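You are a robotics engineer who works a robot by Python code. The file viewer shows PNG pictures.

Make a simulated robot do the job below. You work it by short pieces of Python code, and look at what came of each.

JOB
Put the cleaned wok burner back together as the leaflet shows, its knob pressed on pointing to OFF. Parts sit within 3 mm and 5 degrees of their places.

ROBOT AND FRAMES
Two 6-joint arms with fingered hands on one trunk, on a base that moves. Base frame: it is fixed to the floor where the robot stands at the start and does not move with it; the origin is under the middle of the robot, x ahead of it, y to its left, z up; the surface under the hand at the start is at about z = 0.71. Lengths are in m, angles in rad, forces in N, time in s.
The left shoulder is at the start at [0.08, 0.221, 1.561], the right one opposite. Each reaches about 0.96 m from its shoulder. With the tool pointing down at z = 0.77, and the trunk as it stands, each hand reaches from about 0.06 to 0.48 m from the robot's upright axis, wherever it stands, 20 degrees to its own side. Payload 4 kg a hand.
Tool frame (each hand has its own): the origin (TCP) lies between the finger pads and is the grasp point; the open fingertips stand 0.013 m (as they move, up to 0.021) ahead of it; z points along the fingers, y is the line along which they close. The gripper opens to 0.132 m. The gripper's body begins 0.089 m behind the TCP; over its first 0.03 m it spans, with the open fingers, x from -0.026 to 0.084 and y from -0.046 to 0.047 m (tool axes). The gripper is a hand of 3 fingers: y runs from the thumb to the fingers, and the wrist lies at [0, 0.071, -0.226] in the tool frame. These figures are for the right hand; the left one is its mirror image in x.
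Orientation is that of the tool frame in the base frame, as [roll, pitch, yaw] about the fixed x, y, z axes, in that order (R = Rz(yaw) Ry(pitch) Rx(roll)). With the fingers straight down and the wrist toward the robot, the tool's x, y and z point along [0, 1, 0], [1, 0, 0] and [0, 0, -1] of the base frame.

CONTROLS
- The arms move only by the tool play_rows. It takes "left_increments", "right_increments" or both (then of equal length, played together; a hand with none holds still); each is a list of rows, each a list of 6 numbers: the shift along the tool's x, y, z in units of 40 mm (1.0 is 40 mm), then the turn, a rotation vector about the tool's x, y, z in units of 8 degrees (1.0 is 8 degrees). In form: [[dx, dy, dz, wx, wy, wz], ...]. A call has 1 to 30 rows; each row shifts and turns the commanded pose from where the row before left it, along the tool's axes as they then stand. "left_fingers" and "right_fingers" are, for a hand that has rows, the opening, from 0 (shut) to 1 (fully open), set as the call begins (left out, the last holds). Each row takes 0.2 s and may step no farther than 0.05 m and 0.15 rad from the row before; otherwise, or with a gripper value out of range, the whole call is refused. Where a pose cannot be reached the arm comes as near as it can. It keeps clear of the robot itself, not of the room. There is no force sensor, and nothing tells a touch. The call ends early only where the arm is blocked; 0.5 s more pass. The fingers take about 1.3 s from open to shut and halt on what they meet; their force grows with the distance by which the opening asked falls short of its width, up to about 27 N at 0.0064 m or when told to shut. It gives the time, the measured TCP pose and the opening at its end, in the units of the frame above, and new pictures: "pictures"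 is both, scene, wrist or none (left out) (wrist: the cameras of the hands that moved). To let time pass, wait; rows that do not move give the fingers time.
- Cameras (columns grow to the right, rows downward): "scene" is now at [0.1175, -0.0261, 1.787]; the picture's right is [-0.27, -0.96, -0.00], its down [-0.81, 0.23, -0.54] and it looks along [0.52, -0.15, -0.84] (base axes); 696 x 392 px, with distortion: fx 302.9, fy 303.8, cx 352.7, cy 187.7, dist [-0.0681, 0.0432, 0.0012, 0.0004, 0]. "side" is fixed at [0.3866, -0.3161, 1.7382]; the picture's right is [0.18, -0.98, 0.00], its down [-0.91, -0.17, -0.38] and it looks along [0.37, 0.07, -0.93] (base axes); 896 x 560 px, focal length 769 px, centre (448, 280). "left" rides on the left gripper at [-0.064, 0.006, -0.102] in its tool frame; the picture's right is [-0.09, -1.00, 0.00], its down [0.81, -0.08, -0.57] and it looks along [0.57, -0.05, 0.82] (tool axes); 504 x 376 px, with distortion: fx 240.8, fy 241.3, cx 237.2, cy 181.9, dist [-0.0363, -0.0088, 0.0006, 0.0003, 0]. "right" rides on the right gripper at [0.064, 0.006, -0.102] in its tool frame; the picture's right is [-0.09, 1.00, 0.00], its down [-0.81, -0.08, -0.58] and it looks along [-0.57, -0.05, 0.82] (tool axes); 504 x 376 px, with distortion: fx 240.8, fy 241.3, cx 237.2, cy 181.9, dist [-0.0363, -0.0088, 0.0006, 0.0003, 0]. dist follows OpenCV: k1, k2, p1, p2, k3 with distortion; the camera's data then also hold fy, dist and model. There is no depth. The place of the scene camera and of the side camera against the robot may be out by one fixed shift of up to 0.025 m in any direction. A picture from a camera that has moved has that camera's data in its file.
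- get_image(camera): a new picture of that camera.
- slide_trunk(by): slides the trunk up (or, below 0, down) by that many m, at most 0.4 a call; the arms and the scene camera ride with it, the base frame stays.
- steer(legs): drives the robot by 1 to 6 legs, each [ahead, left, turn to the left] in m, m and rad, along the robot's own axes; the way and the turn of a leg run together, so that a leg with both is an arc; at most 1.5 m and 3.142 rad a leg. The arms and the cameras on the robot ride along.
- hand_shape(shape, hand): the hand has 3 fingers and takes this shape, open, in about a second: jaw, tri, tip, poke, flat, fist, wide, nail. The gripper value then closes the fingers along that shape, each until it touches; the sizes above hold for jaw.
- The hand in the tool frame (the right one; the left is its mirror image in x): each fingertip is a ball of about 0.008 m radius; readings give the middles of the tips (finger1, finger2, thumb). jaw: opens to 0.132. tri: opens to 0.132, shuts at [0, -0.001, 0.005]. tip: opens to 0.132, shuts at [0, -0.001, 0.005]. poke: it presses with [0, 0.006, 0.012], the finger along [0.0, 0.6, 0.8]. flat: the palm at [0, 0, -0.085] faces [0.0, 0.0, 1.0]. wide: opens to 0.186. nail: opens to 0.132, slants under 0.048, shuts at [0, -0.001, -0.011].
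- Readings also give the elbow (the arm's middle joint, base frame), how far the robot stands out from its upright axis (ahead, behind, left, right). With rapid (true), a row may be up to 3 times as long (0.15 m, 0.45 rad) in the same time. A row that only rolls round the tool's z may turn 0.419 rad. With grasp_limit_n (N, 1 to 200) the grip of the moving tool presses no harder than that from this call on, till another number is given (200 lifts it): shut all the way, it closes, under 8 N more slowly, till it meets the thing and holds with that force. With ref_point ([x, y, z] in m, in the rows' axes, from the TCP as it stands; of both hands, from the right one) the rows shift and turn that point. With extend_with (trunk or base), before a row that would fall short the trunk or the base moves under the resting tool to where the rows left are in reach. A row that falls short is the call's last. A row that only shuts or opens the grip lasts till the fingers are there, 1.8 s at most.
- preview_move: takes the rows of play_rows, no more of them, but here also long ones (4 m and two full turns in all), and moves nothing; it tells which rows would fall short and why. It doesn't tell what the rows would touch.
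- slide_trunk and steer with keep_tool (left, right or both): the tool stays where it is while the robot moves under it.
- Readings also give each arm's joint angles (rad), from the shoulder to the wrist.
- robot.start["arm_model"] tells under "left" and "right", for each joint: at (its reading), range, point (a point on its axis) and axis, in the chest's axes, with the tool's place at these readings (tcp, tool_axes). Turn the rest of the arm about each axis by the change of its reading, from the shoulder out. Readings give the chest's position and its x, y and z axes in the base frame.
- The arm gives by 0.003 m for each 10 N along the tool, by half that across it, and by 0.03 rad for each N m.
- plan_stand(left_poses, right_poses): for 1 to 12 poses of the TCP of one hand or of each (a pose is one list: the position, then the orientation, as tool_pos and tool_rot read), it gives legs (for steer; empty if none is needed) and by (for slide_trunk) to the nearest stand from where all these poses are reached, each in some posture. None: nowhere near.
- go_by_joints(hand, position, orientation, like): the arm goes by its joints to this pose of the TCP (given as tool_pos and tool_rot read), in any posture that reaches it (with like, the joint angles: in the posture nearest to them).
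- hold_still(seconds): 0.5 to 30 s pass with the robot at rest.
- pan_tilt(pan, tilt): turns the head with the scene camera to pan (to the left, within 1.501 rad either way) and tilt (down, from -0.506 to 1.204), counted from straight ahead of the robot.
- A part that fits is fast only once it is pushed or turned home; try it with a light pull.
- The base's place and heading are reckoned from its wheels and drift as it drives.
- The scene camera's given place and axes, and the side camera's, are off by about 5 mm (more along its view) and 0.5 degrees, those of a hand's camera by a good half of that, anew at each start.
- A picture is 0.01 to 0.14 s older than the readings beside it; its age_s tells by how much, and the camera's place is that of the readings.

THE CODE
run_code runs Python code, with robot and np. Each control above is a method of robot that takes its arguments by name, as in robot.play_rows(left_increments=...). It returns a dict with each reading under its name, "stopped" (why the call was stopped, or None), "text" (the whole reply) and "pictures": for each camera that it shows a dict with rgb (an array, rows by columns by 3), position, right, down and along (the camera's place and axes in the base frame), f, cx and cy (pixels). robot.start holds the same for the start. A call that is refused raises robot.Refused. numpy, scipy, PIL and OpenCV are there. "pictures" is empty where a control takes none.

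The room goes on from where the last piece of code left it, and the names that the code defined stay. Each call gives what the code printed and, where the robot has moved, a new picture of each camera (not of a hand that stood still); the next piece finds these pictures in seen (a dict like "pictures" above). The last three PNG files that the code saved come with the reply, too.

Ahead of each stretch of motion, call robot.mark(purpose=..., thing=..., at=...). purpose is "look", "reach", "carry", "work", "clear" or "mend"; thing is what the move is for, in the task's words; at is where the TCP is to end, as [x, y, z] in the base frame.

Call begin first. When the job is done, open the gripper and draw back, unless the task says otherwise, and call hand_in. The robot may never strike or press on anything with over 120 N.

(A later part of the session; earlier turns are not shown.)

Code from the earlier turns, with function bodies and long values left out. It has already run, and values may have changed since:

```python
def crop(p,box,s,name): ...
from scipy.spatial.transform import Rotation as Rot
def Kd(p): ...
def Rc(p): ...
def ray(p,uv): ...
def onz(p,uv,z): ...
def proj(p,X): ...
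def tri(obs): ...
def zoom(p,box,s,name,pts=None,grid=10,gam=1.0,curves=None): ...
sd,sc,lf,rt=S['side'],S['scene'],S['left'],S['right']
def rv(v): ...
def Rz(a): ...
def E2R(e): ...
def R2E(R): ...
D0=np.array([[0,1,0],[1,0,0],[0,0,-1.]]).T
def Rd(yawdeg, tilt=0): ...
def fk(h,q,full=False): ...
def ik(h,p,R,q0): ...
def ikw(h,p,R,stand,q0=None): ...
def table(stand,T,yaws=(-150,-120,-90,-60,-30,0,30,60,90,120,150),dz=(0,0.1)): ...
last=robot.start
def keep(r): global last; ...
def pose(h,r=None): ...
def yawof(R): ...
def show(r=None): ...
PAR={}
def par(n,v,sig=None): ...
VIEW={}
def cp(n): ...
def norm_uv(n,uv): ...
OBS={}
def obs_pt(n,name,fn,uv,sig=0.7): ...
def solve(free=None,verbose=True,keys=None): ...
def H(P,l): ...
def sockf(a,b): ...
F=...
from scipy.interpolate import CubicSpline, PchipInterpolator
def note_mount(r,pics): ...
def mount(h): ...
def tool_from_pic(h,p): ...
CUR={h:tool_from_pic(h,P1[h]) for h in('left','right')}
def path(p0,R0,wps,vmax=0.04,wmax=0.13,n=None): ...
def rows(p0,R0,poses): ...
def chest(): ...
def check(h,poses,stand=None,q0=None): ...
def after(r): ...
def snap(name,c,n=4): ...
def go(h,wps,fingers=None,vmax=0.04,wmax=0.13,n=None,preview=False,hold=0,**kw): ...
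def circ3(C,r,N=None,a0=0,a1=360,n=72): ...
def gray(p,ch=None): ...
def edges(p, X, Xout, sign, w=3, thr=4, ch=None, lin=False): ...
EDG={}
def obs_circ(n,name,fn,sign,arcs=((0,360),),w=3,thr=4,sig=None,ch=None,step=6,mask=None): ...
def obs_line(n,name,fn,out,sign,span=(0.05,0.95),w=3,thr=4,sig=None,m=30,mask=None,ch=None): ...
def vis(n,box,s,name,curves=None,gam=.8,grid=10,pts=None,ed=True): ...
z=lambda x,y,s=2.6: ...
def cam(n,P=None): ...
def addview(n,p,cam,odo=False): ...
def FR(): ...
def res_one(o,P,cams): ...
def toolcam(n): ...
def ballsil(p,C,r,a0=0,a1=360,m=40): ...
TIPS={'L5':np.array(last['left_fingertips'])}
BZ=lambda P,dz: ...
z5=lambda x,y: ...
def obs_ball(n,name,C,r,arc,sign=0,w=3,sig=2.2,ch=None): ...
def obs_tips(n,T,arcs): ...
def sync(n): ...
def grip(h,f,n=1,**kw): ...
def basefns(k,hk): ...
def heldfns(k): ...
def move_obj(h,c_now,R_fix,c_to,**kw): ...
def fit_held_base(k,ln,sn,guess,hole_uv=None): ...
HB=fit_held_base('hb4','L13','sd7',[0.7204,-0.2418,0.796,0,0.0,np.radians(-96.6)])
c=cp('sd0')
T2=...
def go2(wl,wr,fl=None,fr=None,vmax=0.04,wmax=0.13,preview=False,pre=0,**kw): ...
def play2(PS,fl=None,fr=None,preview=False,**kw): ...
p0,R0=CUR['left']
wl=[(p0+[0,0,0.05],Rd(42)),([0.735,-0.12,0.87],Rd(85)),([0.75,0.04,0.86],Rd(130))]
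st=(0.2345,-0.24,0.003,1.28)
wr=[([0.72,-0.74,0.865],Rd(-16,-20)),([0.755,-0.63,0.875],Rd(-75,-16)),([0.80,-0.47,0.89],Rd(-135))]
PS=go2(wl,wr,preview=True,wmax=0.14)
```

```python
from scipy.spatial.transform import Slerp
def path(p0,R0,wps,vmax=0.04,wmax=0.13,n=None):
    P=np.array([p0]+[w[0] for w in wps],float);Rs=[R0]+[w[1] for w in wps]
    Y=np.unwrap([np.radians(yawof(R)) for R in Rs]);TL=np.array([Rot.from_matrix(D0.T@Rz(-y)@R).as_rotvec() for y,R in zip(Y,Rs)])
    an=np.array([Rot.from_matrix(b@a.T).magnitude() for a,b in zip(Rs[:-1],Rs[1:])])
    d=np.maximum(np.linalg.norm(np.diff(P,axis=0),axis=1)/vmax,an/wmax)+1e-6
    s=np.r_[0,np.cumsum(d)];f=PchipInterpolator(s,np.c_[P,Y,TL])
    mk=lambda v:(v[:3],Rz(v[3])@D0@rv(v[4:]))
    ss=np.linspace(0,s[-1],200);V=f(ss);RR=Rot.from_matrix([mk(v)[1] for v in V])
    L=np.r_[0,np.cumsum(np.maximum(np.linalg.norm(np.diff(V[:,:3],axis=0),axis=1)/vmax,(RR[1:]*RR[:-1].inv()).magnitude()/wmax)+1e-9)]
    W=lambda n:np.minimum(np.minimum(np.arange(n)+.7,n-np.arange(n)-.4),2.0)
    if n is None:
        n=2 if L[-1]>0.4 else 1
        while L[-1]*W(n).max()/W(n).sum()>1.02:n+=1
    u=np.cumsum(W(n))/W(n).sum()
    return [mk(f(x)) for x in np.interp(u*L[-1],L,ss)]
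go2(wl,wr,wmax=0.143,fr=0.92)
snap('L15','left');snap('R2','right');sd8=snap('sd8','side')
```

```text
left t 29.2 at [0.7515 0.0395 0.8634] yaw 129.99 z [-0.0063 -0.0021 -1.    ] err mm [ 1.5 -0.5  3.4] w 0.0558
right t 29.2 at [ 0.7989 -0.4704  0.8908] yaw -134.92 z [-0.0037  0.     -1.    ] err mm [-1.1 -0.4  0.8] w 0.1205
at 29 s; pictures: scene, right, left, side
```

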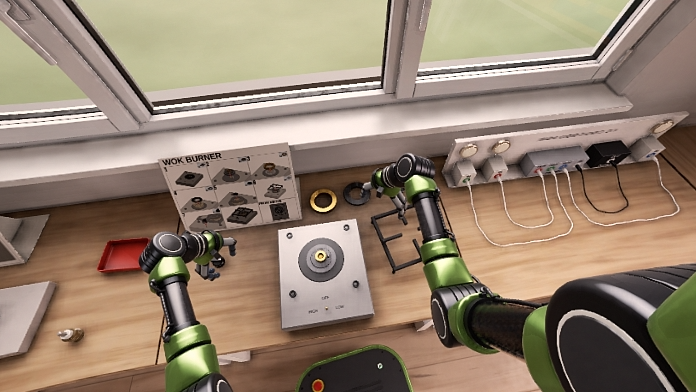

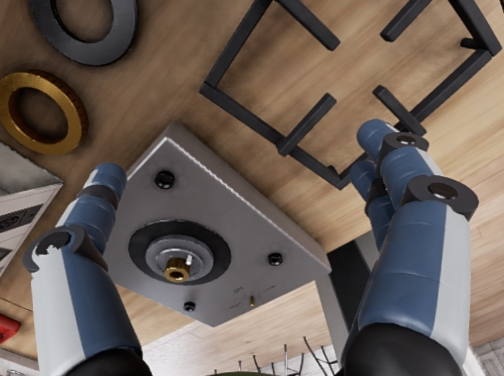

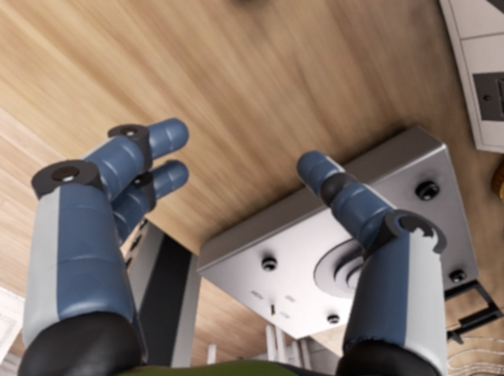

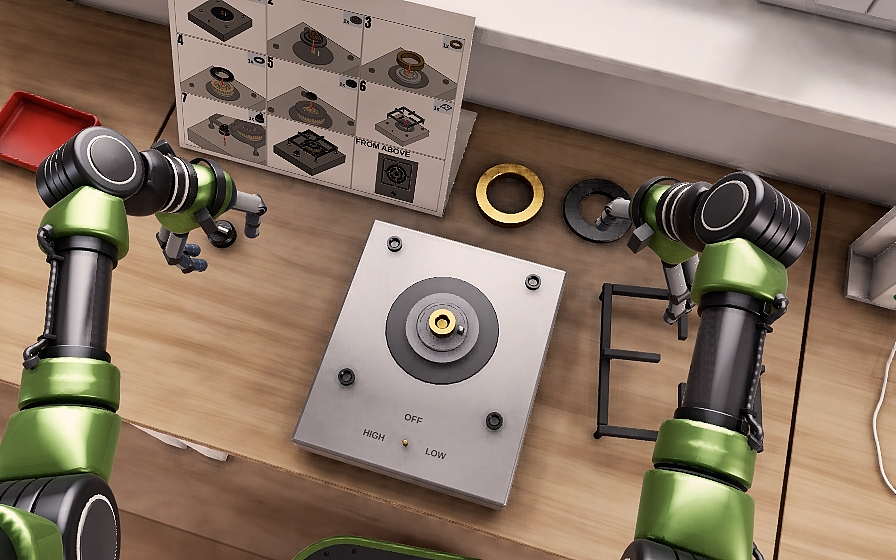

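```python
TIPS['R2']=np.array(last['right_fingertips']);print(TIPS['R2'])
vis('R2',(90,110,340,335),5.5,'a.png',curves=[circ3(*HB[k](PAR)) for k in('top','fl','foot')]+[circ3(*F['disc'](PAR))],pts=[F[k](PAR) for k in('sFL','sFR','sNL','sNR','spin','cFR','cNR','cNL')],gam=.65,grid=20)
vis('R2',(0,0,160,170),7,'b.png',gam=.65)
vis('R2',(185,0,504,205),4.5,'c.png',gam=.6,grid=20)
```

```text
[[ 0.0123  0.0681  0.0053]
 [-0.0118  0.0671  0.0053]
 [-0.0001 -0.0703  0.0042]]
at 29 s; pictures: a.png, b.png, c.png
```

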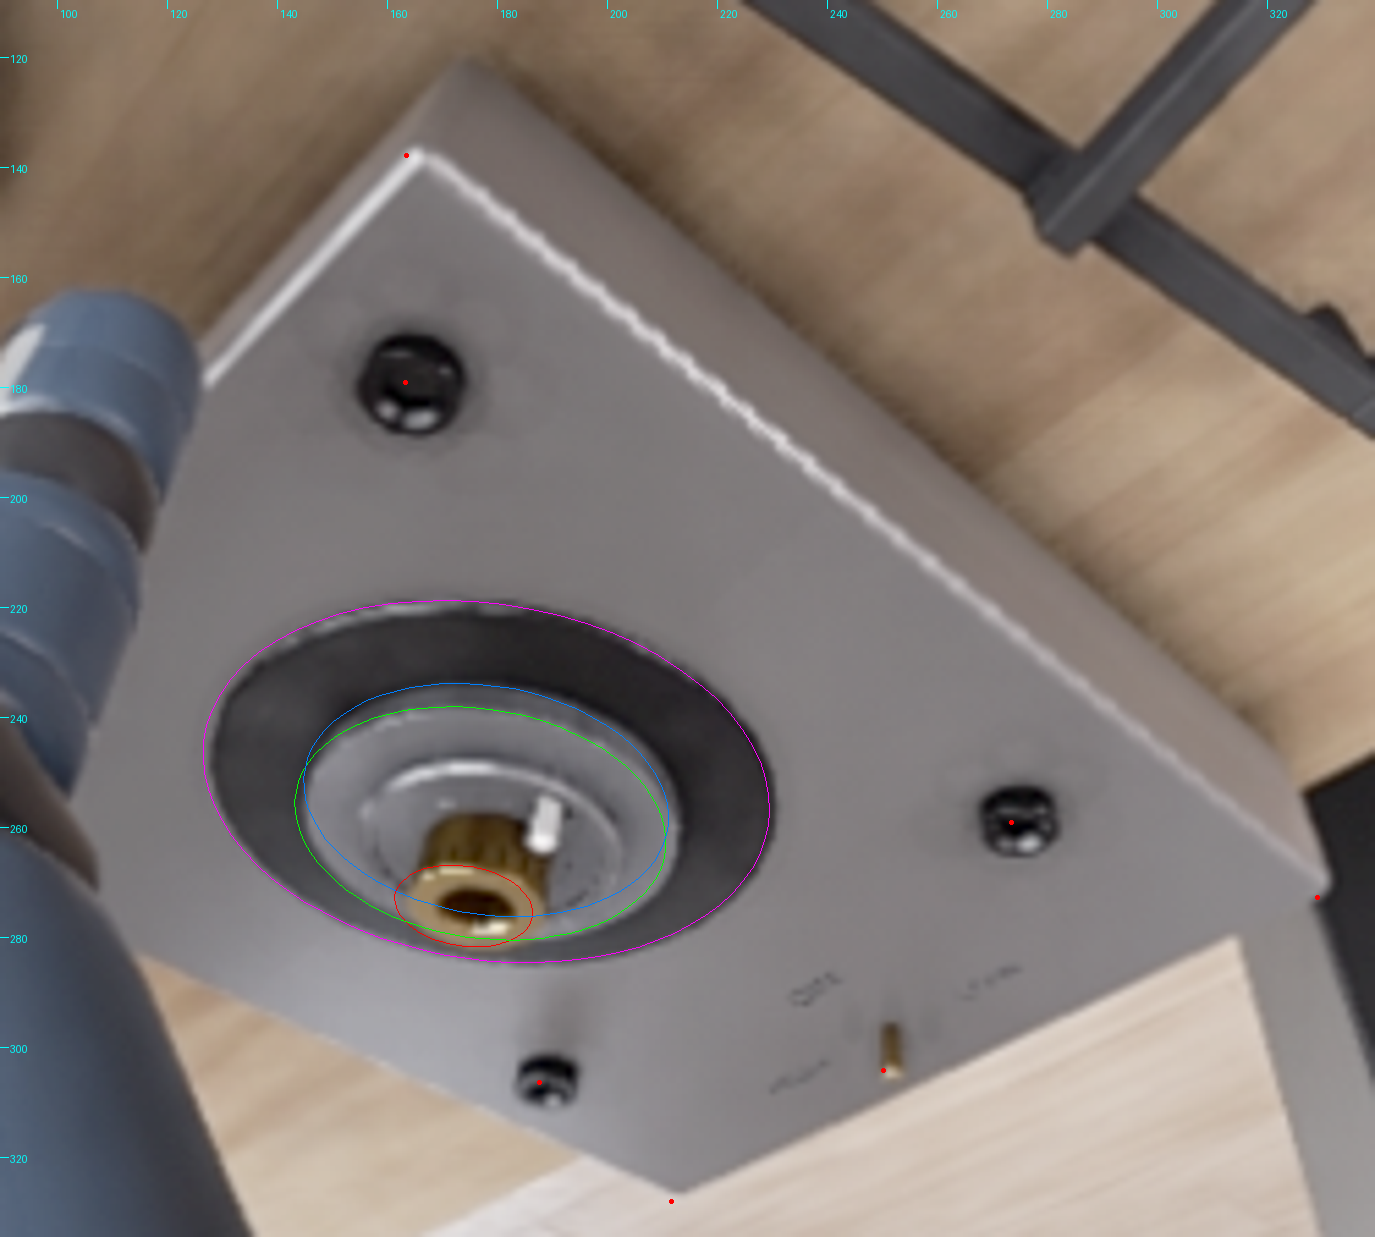

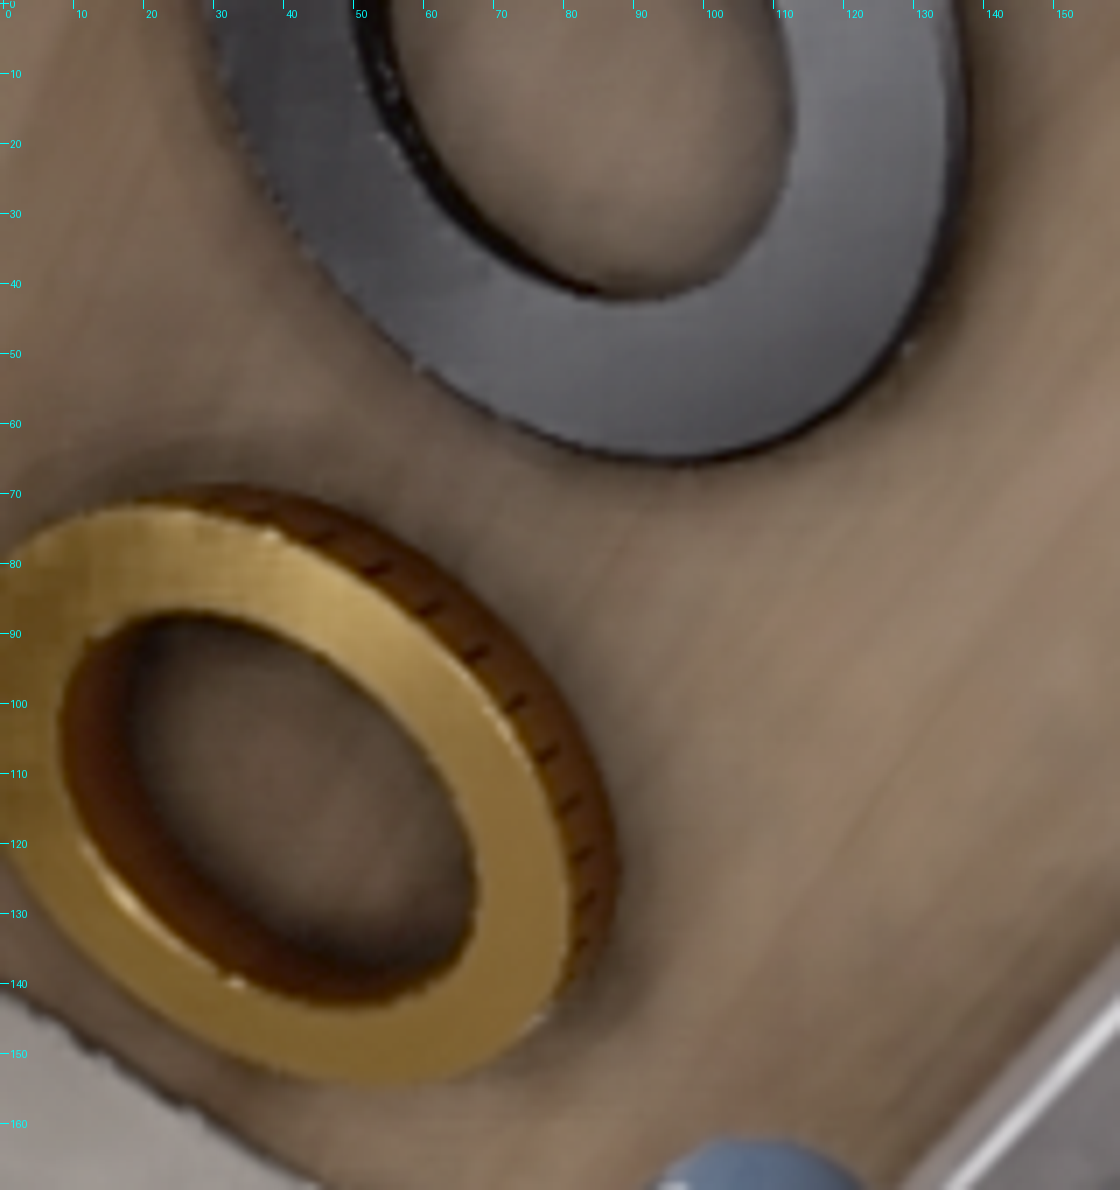

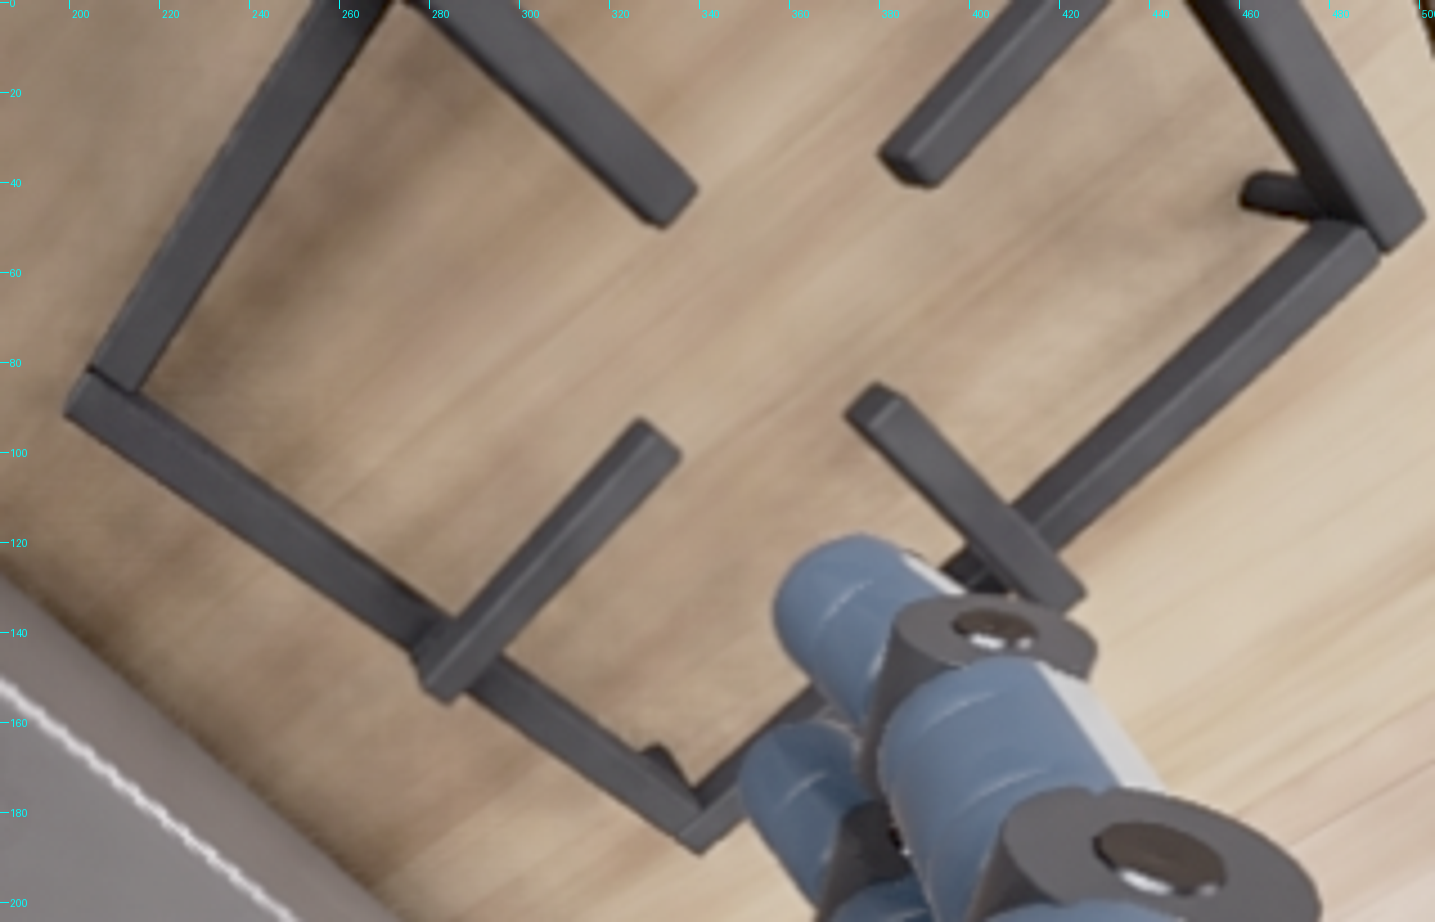

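```python
zz=lambda x,y:(90+x/5.5-.5,110+y/5.5-.5)
for k,uv in dict(sFR=zz(412,384),sNR=zz(1020,821),sNL=zz(547,1081),spin=zz(892,1072)).items(): obs_pt('R2',k,F[k],uv,.7)
obs_pt('R2','ign',F['ign'],zz(542,842),.7)
print(obs_tips('R2',TIPS['R2'],[(130,275),(130,260),(-120,-10)]))
par('cdim',[0.048,0.0335]);par('ring',[0.9594,-0.4324,0.718]);par('rdim',[0.051,0.029]);par('cap',[0.9343,-0.5993,0.72]);par('capr',[0.018])
PAR['crown'][:]=[0.961,-0.2993,0.726]
par('table',[0.710],[0.0008])
F['co']=lambda P:(P['crown'],P['cdim'][0]);F['ci']=lambda P:(P['crown'],P['cdim'][1]);F['cb']=lambda P:(np.r_[P['crown'][:2],P['table'][0]+0.0005],P['cdim'][0])
F['ro']=lambda P:(P['ring'],P['rdim'][0]);F['ri']=lambda P:(P['ring'],P['rdim'][1]);F['rib']=lambda P:(np.r_[P['ring'][:2],P['table'][0]+0.0005],P['rdim'][1])
OBS.pop(('L6','foot'),None)
solve(['c_right','v_R2'],False)
for it in range(3):
    w=3 if it==0 else 2
    c=[obs_circ('R2','disc',F['disc'],1,w=2,arcs=((100,280),))]
    for n in('sd0','L1','L2','R2'):
        c+=[obs_circ(n,'co',F['co'],-1,w=w,ch=(.5,.5,0),thr=6),obs_circ(n,'ci',F['ci'],1,w=w,ch=(.5,.5,0),thr=6)]
    c+=[obs_circ('R2','cb',F['cb'],1,w=w,arcs=((-160,-90),)),obs_circ('sd0','ro',F['ro'],1,w=w,arcs=((-110,40),)),obs_circ('sd0','ri',F['ri'],-1,w=w,arcs=((90,200),)),
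        obs_circ('R2','ro',F['ro'],1,w=w,arcs=((10,100),),thr=3),obs_circ('R2','ri',F['ri'],1,w=w,arcs=((0,70),))]
    solve([k for k in FR() if k not in('cap','capr') and not k.startswith('hb')],False,keys=lambda q:q[0] not in('L11','L12','L13','sd5','sd6','sd7'))
print(c)
for k in('crown','cdim','ring','rdim','table','c_right','v_R2','c_left','c_side','hob','base'):print(k,PAR[k])
vis('R2',(0,0,160,170),7,'a.png',gam=.65,curves=[circ3(*F[k](PAR)) for k in('co','ci','cb','ro','ri','rib')])
vis('sd0',(465,150,645,250),8,'b.png',gam=.65,curves=[circ3(*F[k](PAR)) for k in('co','ci','cb','ro','ri','rib')])
robot.mark(purpose='reach',thing='brass crown',at=[0.961,-0.299,0.726])
r=after(robot.slide_trunk(by=-0.22,keep_tool='both'));show();print(r['left_elbow'],r['right_elbow'])
```

```text
[9, 10, 8]
[30, 60, 60, 52, 60, 50, 60, 40, 60, 11, 25, 16, 10, 7]
crown [ 0.9605 -0.2996  0.7271]
cdim [0.0503 0.0345]
ring [ 0.9611 -0.4329  0.7233]
rdim [0.0511 0.027 ]
table [0.7094]
c_right [ 0.0008 -0.0006 -0.0003 -0.0012 -0.0051  0.0036]
v_R2 [-0.0001  0.0002 -0.0004  0.0006 -0.0004 -0.0012]
c_left [-0.002   0.0019 -0.0003 -0.0005 -0.0025 -0.0024]
c_side [ 0.0126  0.0091 -0.0096  0.0045  0.0021  0.0013]
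hob [ 0.7202 -0.2419  0.7678 -0.1141]
base [0.7001 0.0002 0.7393]
t 33.0 stopped None
left [0.7504 0.0392 0.8639] yaw 129.9 z [-0.001   0.0012 -1.    ] w 0.0558 q [0.279, 0.19, 0.0, 2.005, 0.651, -1.81, 2.271]
right [ 0.7981 -0.4678  0.8915] yaw -134.9 z [-0.0011  0.0003 -1.    ] w 0.1205 q [0.134, 0.298, 0.0, 1.944, 0.545, -1.744, 2.457]
base [0.2347, -0.2358, 0.004] chest [0.2352, -0.2399, 1.282]
[0.4163, 0.0094, 0.9216] [0.4594, -0.4806, 0.9365]
at 33 s; pictures: scene, side, a.png, b.png
```

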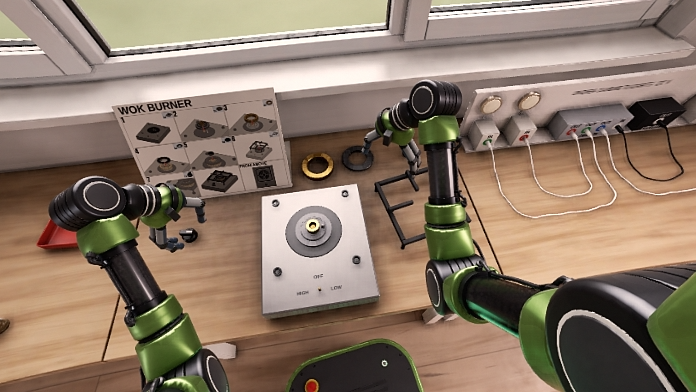

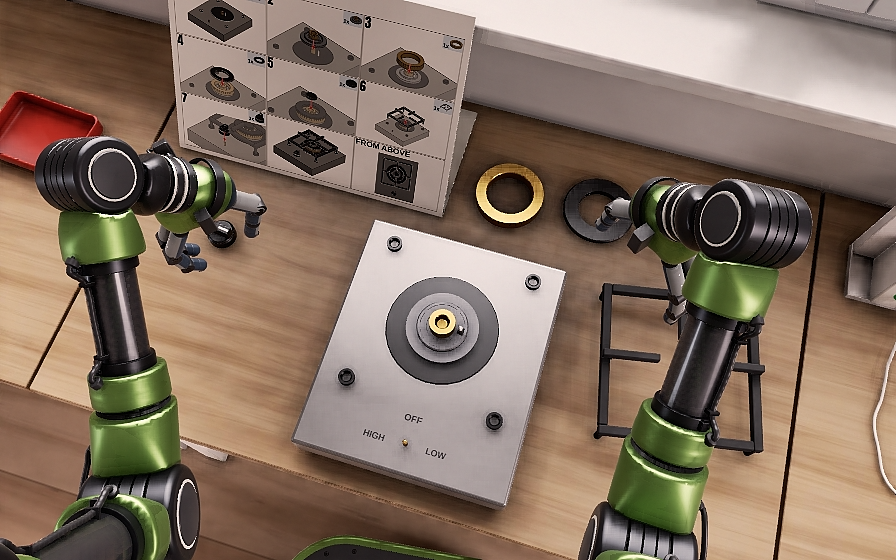

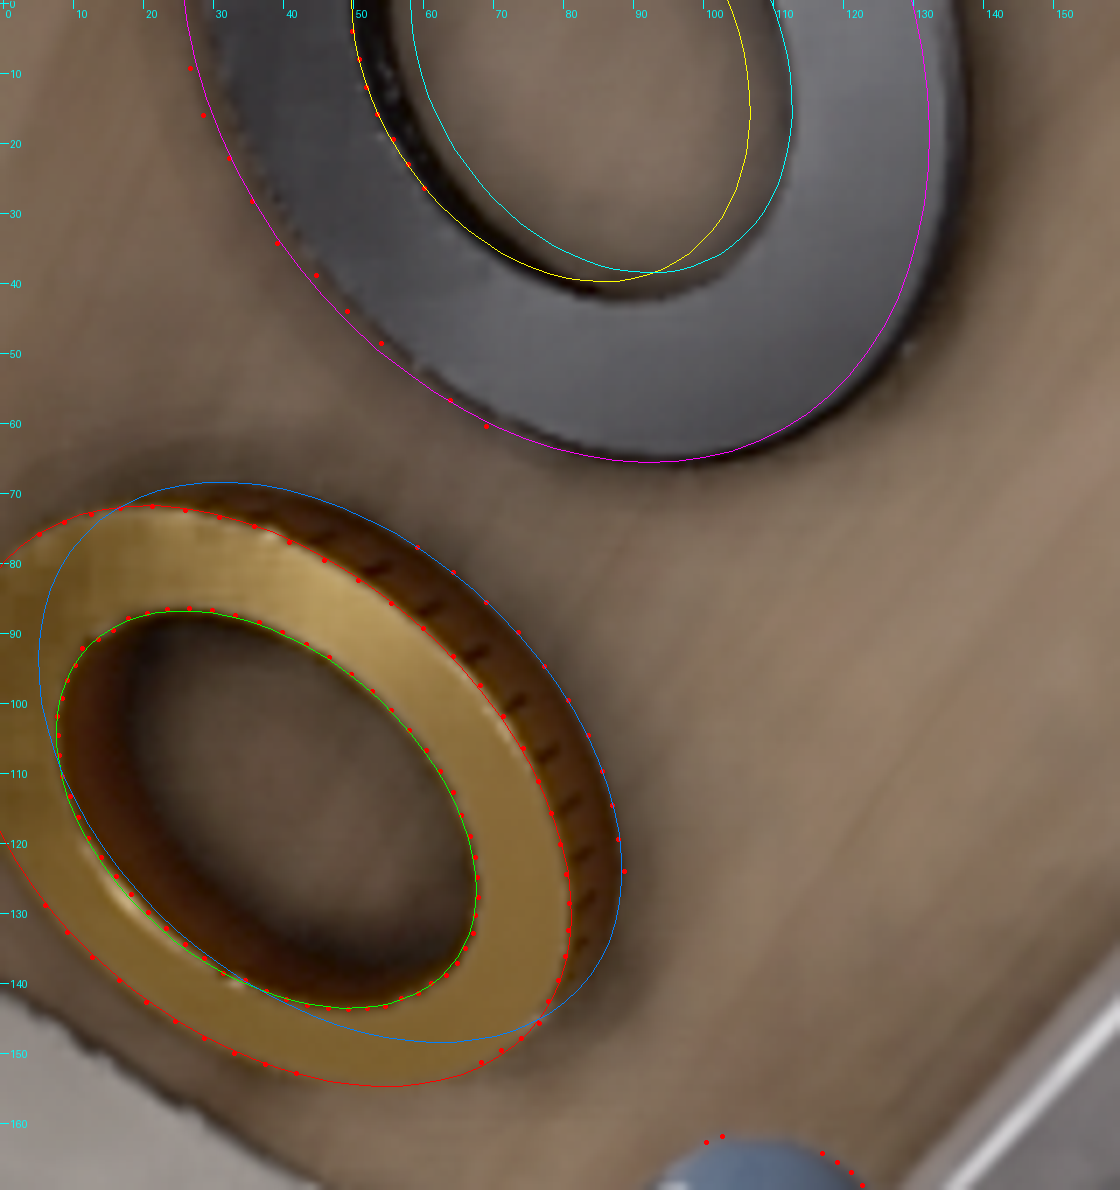

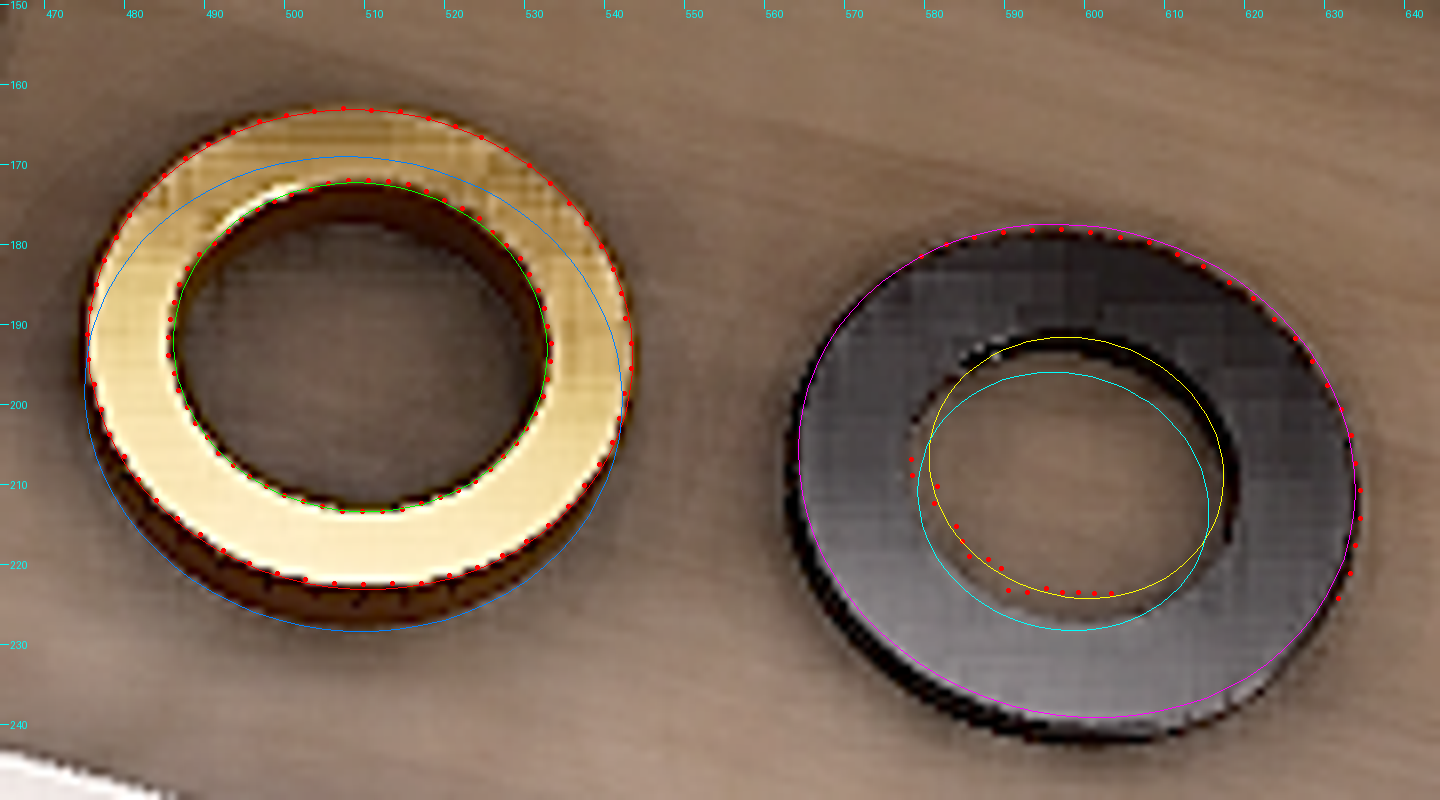

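```python
for k in[('sd0','ro'),('sd0','ri'),('R2','ro'),('R2','ri')]: OBS.pop(k,None);EDG.pop(k,None)
for k in list(OBS):
    if k[0] in('L11','L12','L13','sd5','sd6','sd7'): OBS.pop(k)
snap('R3','right')
C=PAR['crown'];Rg=Rd(-144)
go('right',[([0.91,-0.36,0.85],Rd(-140)),([C[0],C[1],0.775],Rg)],fingers=0.95)
snap('R4','right');TIPS['R4']=np.array(last['right_fingertips'])
vis('R4',(0,0,504,376),2.8,'a.png',gam=.65,curves=[circ3(*F[k](PAR)) for k in('co','ci','cb')],grid=20)
```

```text
right t 35.3 at [ 0.9625 -0.2979  0.7751] yaw -144.12 z [-0.0001 -0.0027 -1.    ] err mm [2.1 1.6 0.1] w 0.1255
at 35 s; pictures: scene, right, side, a.png
```

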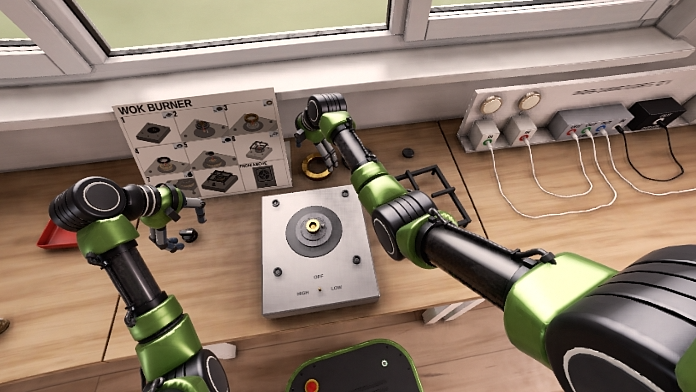

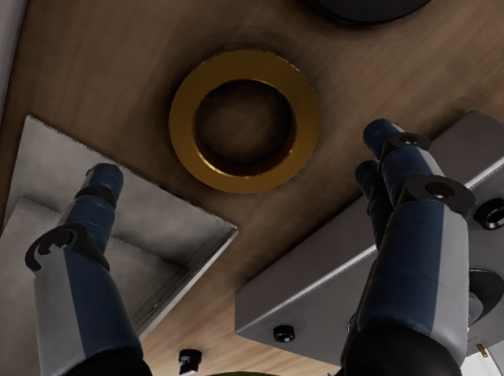

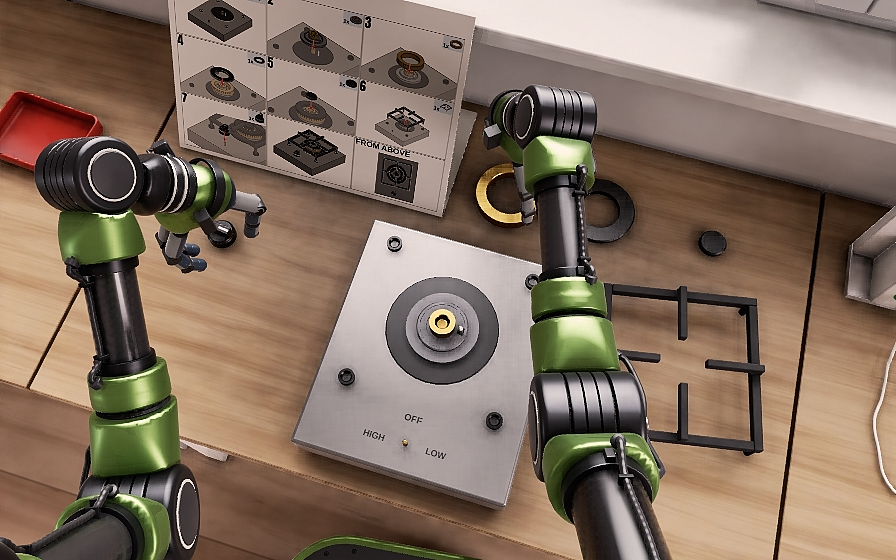

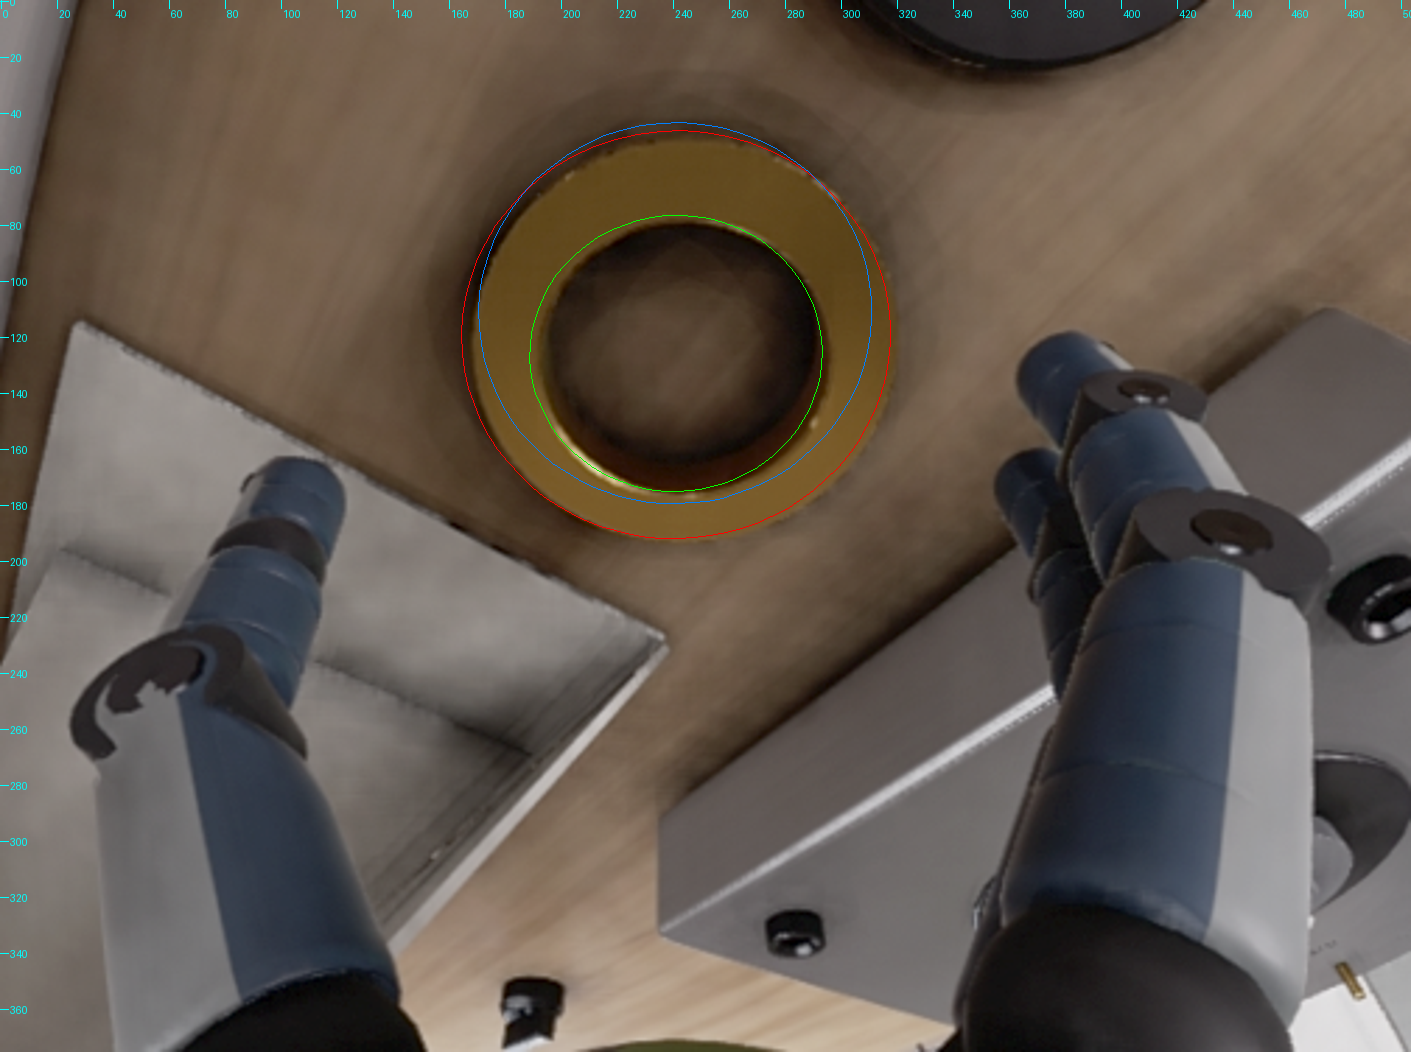

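```python
YEL=(0.5,0.5,-1)
def ACT(): return [k for k in FR() if k not in('cap','capr','ring','rdim') and not(k.startswith('hb') and k!='hb1')]
print(obs_tips('R4',TIPS['R4'],[(130,275),(130,260),(-120,-10)]))
obs_pt('R4','sFL',F['sFL'],(795/2.8-.5,934/2.8-.5),1)
for it in range(2):
    print(obs_circ('R4','co',F['co'],-1,w=5 if it==0 else 2,ch=YEL,thr=1.5),obs_circ('R4','ci',F['ci'],1,w=5 if it==0 else 2,ch=YEL,thr=1.5))
    solve(['crown','v_R4'] if it==0 else ACT(),False)
for k in('crown','cdim','table','c_right','v_R2','v_R4','hob'):print(k,PAR[k])
vis('R4',(130,20,400,220),5,'a.png',gam=.65,curves=[circ3(*F[k](PAR)) for k in('co','ci','cb')],grid=20)
print(sync('R4'))
C=PAR['crown'];pg=np.r_[C[:2],0.7250]-0.0002*Rg[:,1]
go('right',[(pg+[0,0,0.025],Rg),(pg,Rg)],vmax=0.018)
snap('R5','right')
vis('R5',(90,20,400,250),4.5,'b.png',gam=.65,curves=[circ3(*F[k](PAR)) for k in('co','ci','cb')],grid=20)
```

```text
[13, 13, 13]
54 60
60 60
crown [ 0.9597 -0.3001  0.7273]
cdim [0.0502 0.0344]
table [0.7099]
c_right [-0.0001 -0.0009 -0.0014  0.0005 -0.0012  0.0047]
v_R2 [-0.0004  0.0009 -0.0003  0.0008  0.0001 -0.0001]
v_R4 [ 0.001   0.0001  0.0002  0.0001 -0.0011 -0.0006]
hob [ 0.7199 -0.2422  0.7679 -0.1157]
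(array([ 0.9637, -0.2977,  0.7753]), array([[ 0.5856, -0.8106,  0.0009],
       [-0.8106, -0.5856, -0.0026],
       [ 0.0027,  0.0008, -1.    ]]))
right t 36.8 at [ 0.9602 -0.2998  0.7226] yaw -144.16 z [ 0.0027  0.0029 -1.    ] err mm [ 0.3  0.2 -2.4] w 0.1255
at 37 s; pictures: scene, right, side, a.png, b.png
```

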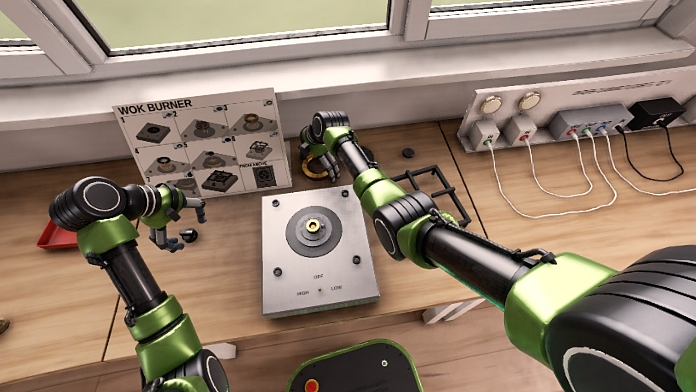

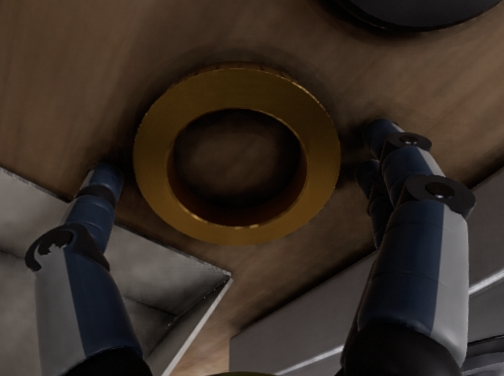

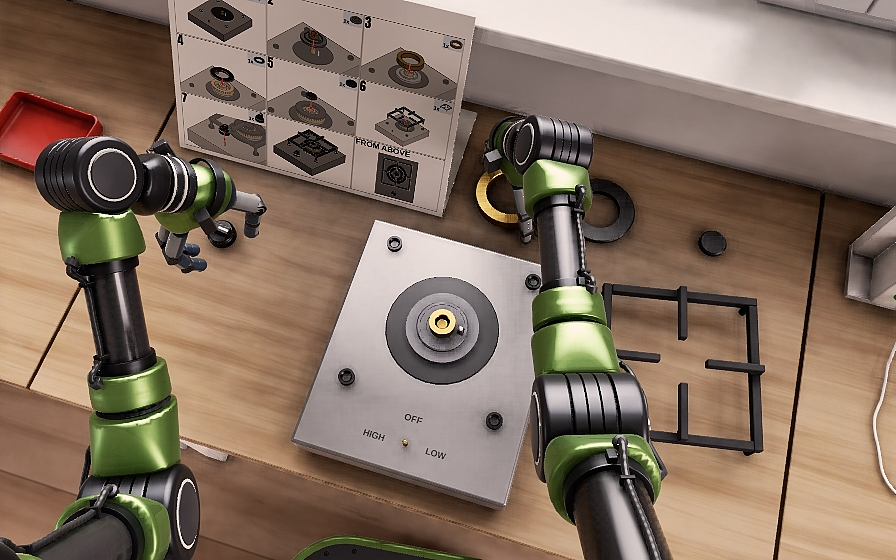

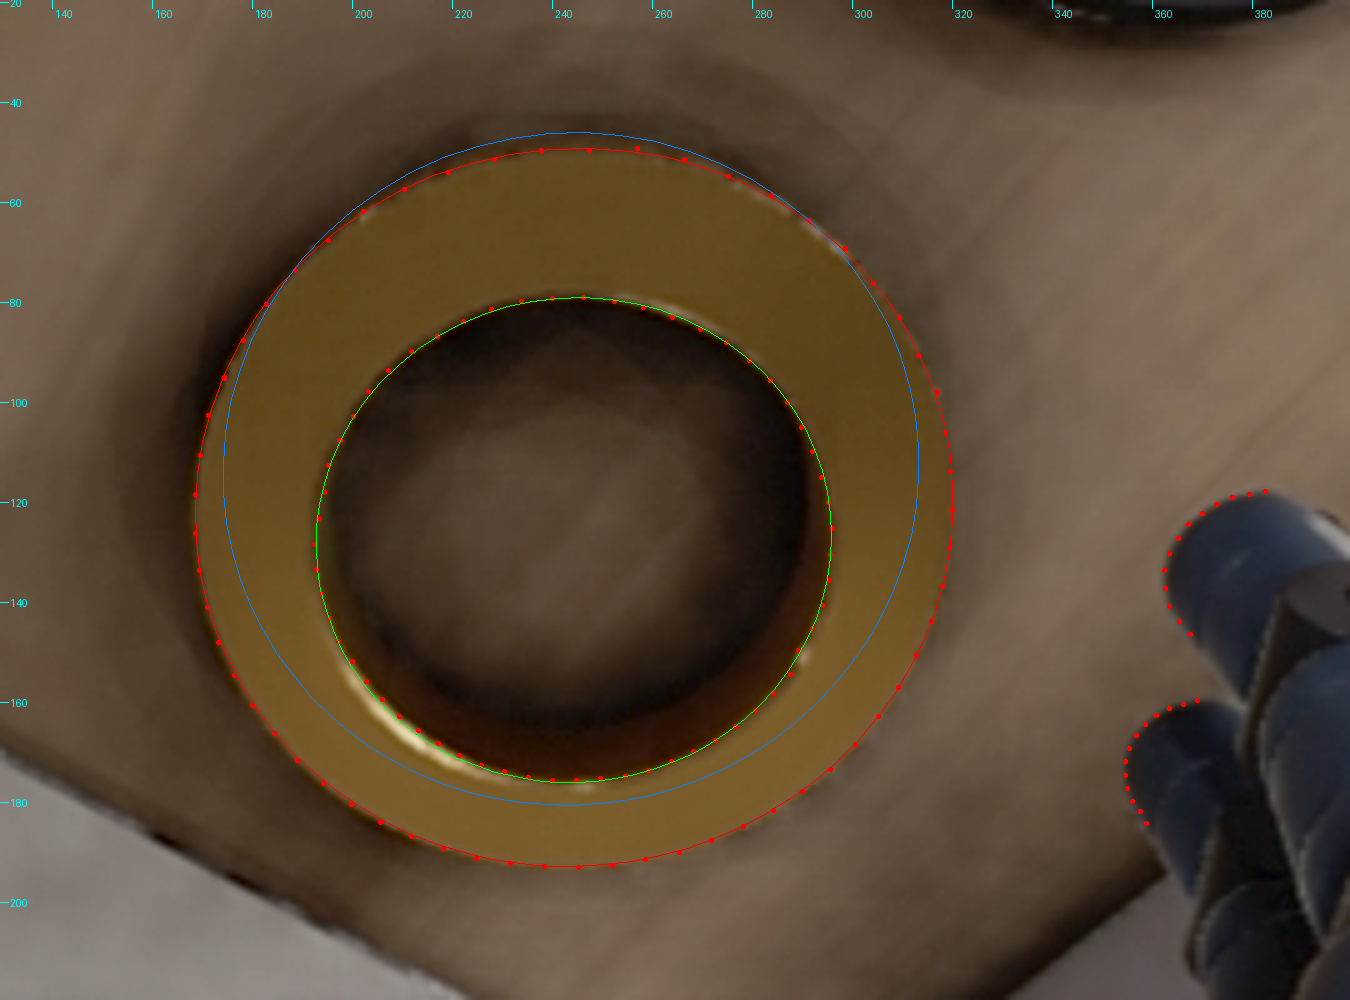

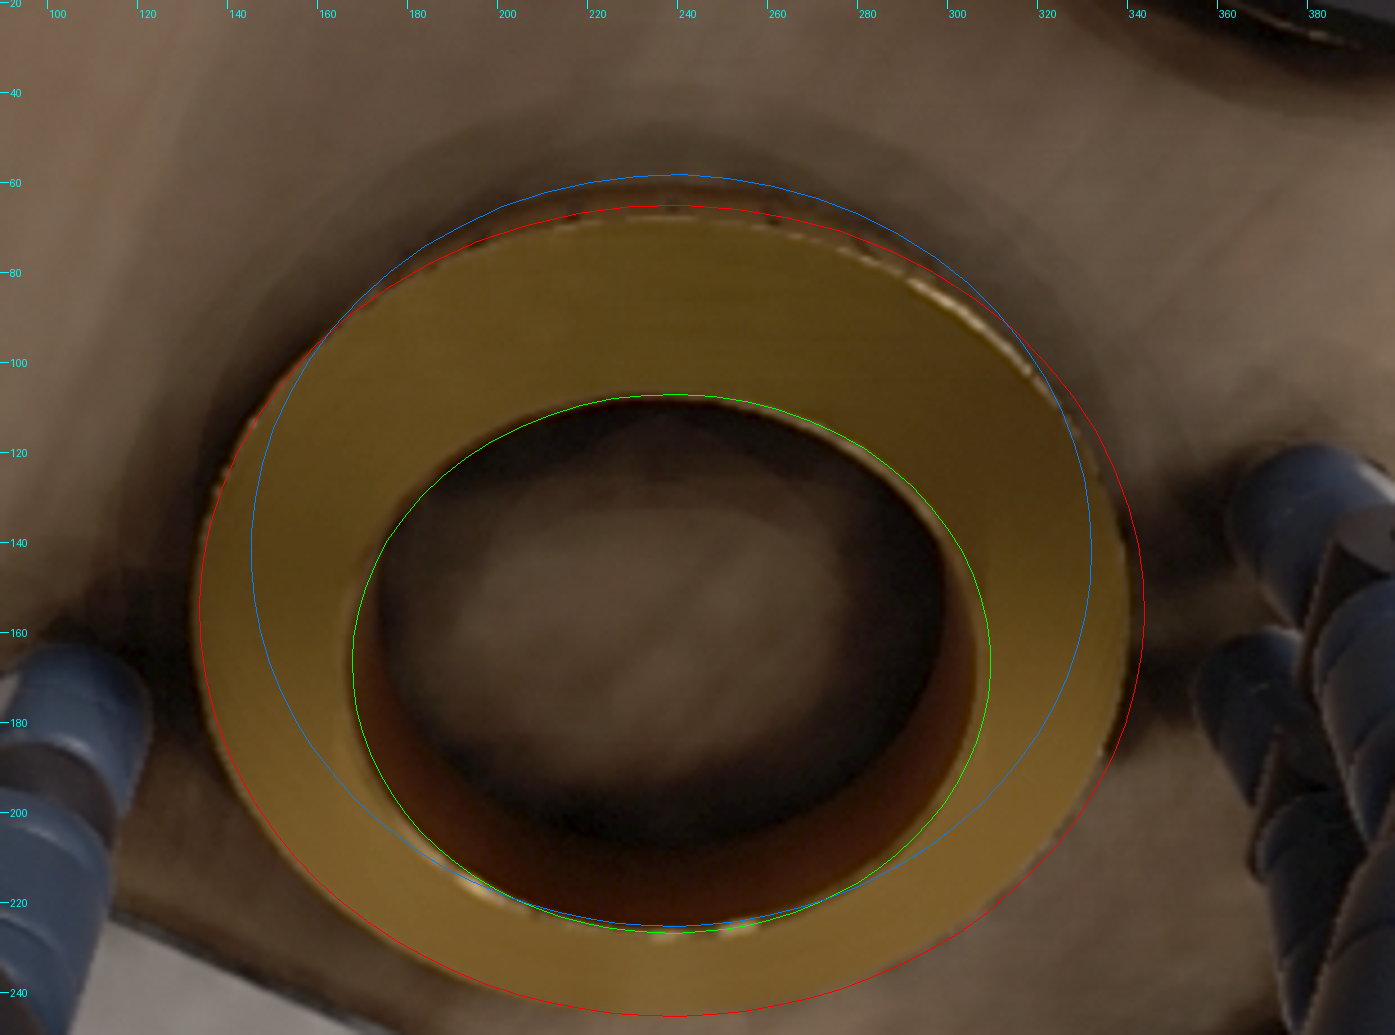

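```python
for it in range(2):
    obs_circ('R5','co',F['co'],-1,w=4 if it==0 else 2,ch=YEL,thr=1.5);obs_circ('R5','ci',F['ci'],1,w=4 if it==0 else 2,ch=YEL,thr=1.5)
    solve(['v_R5'] if it==0 else ACT(),False)
print(sync('R5'),PAR['crown'],PAR['v_R5'],PAR['c_right'],PAR['table'])
grip('right',0,grasp_limit_n=16)
snap('R6','right')
vis('R6',(90,20,400,250),4.5,'a.png',gam=.65,curves=[circ3(*F[k](PAR)) for k in('co','ci','cb')],grid=20)
```

```text
(array([ 0.9598, -0.3006,  0.7231]), array([[ 0.5858, -0.8105,  0.0021],
       [-0.8105, -0.5858,  0.0024],
       [-0.0007, -0.0031, -1.    ]])) [ 0.96   -0.2998  0.727 ] [-0.0003 -0.0008  0.0005 -0.0005  0.0005  0.0003] [-0.0002 -0.0008 -0.0016  0.0008 -0.0007  0.0047] [0.7096]
t 38.8 w 0.0915 tips [[0.0114, 0.0529, 0.0047], [-0.0116, 0.0548, 0.0046], [0.0001, -0.0545, 0.0043]] at [ 0.9584 -0.2997  0.7236]
at 39 s; pictures: scene, right, side, a.png
```

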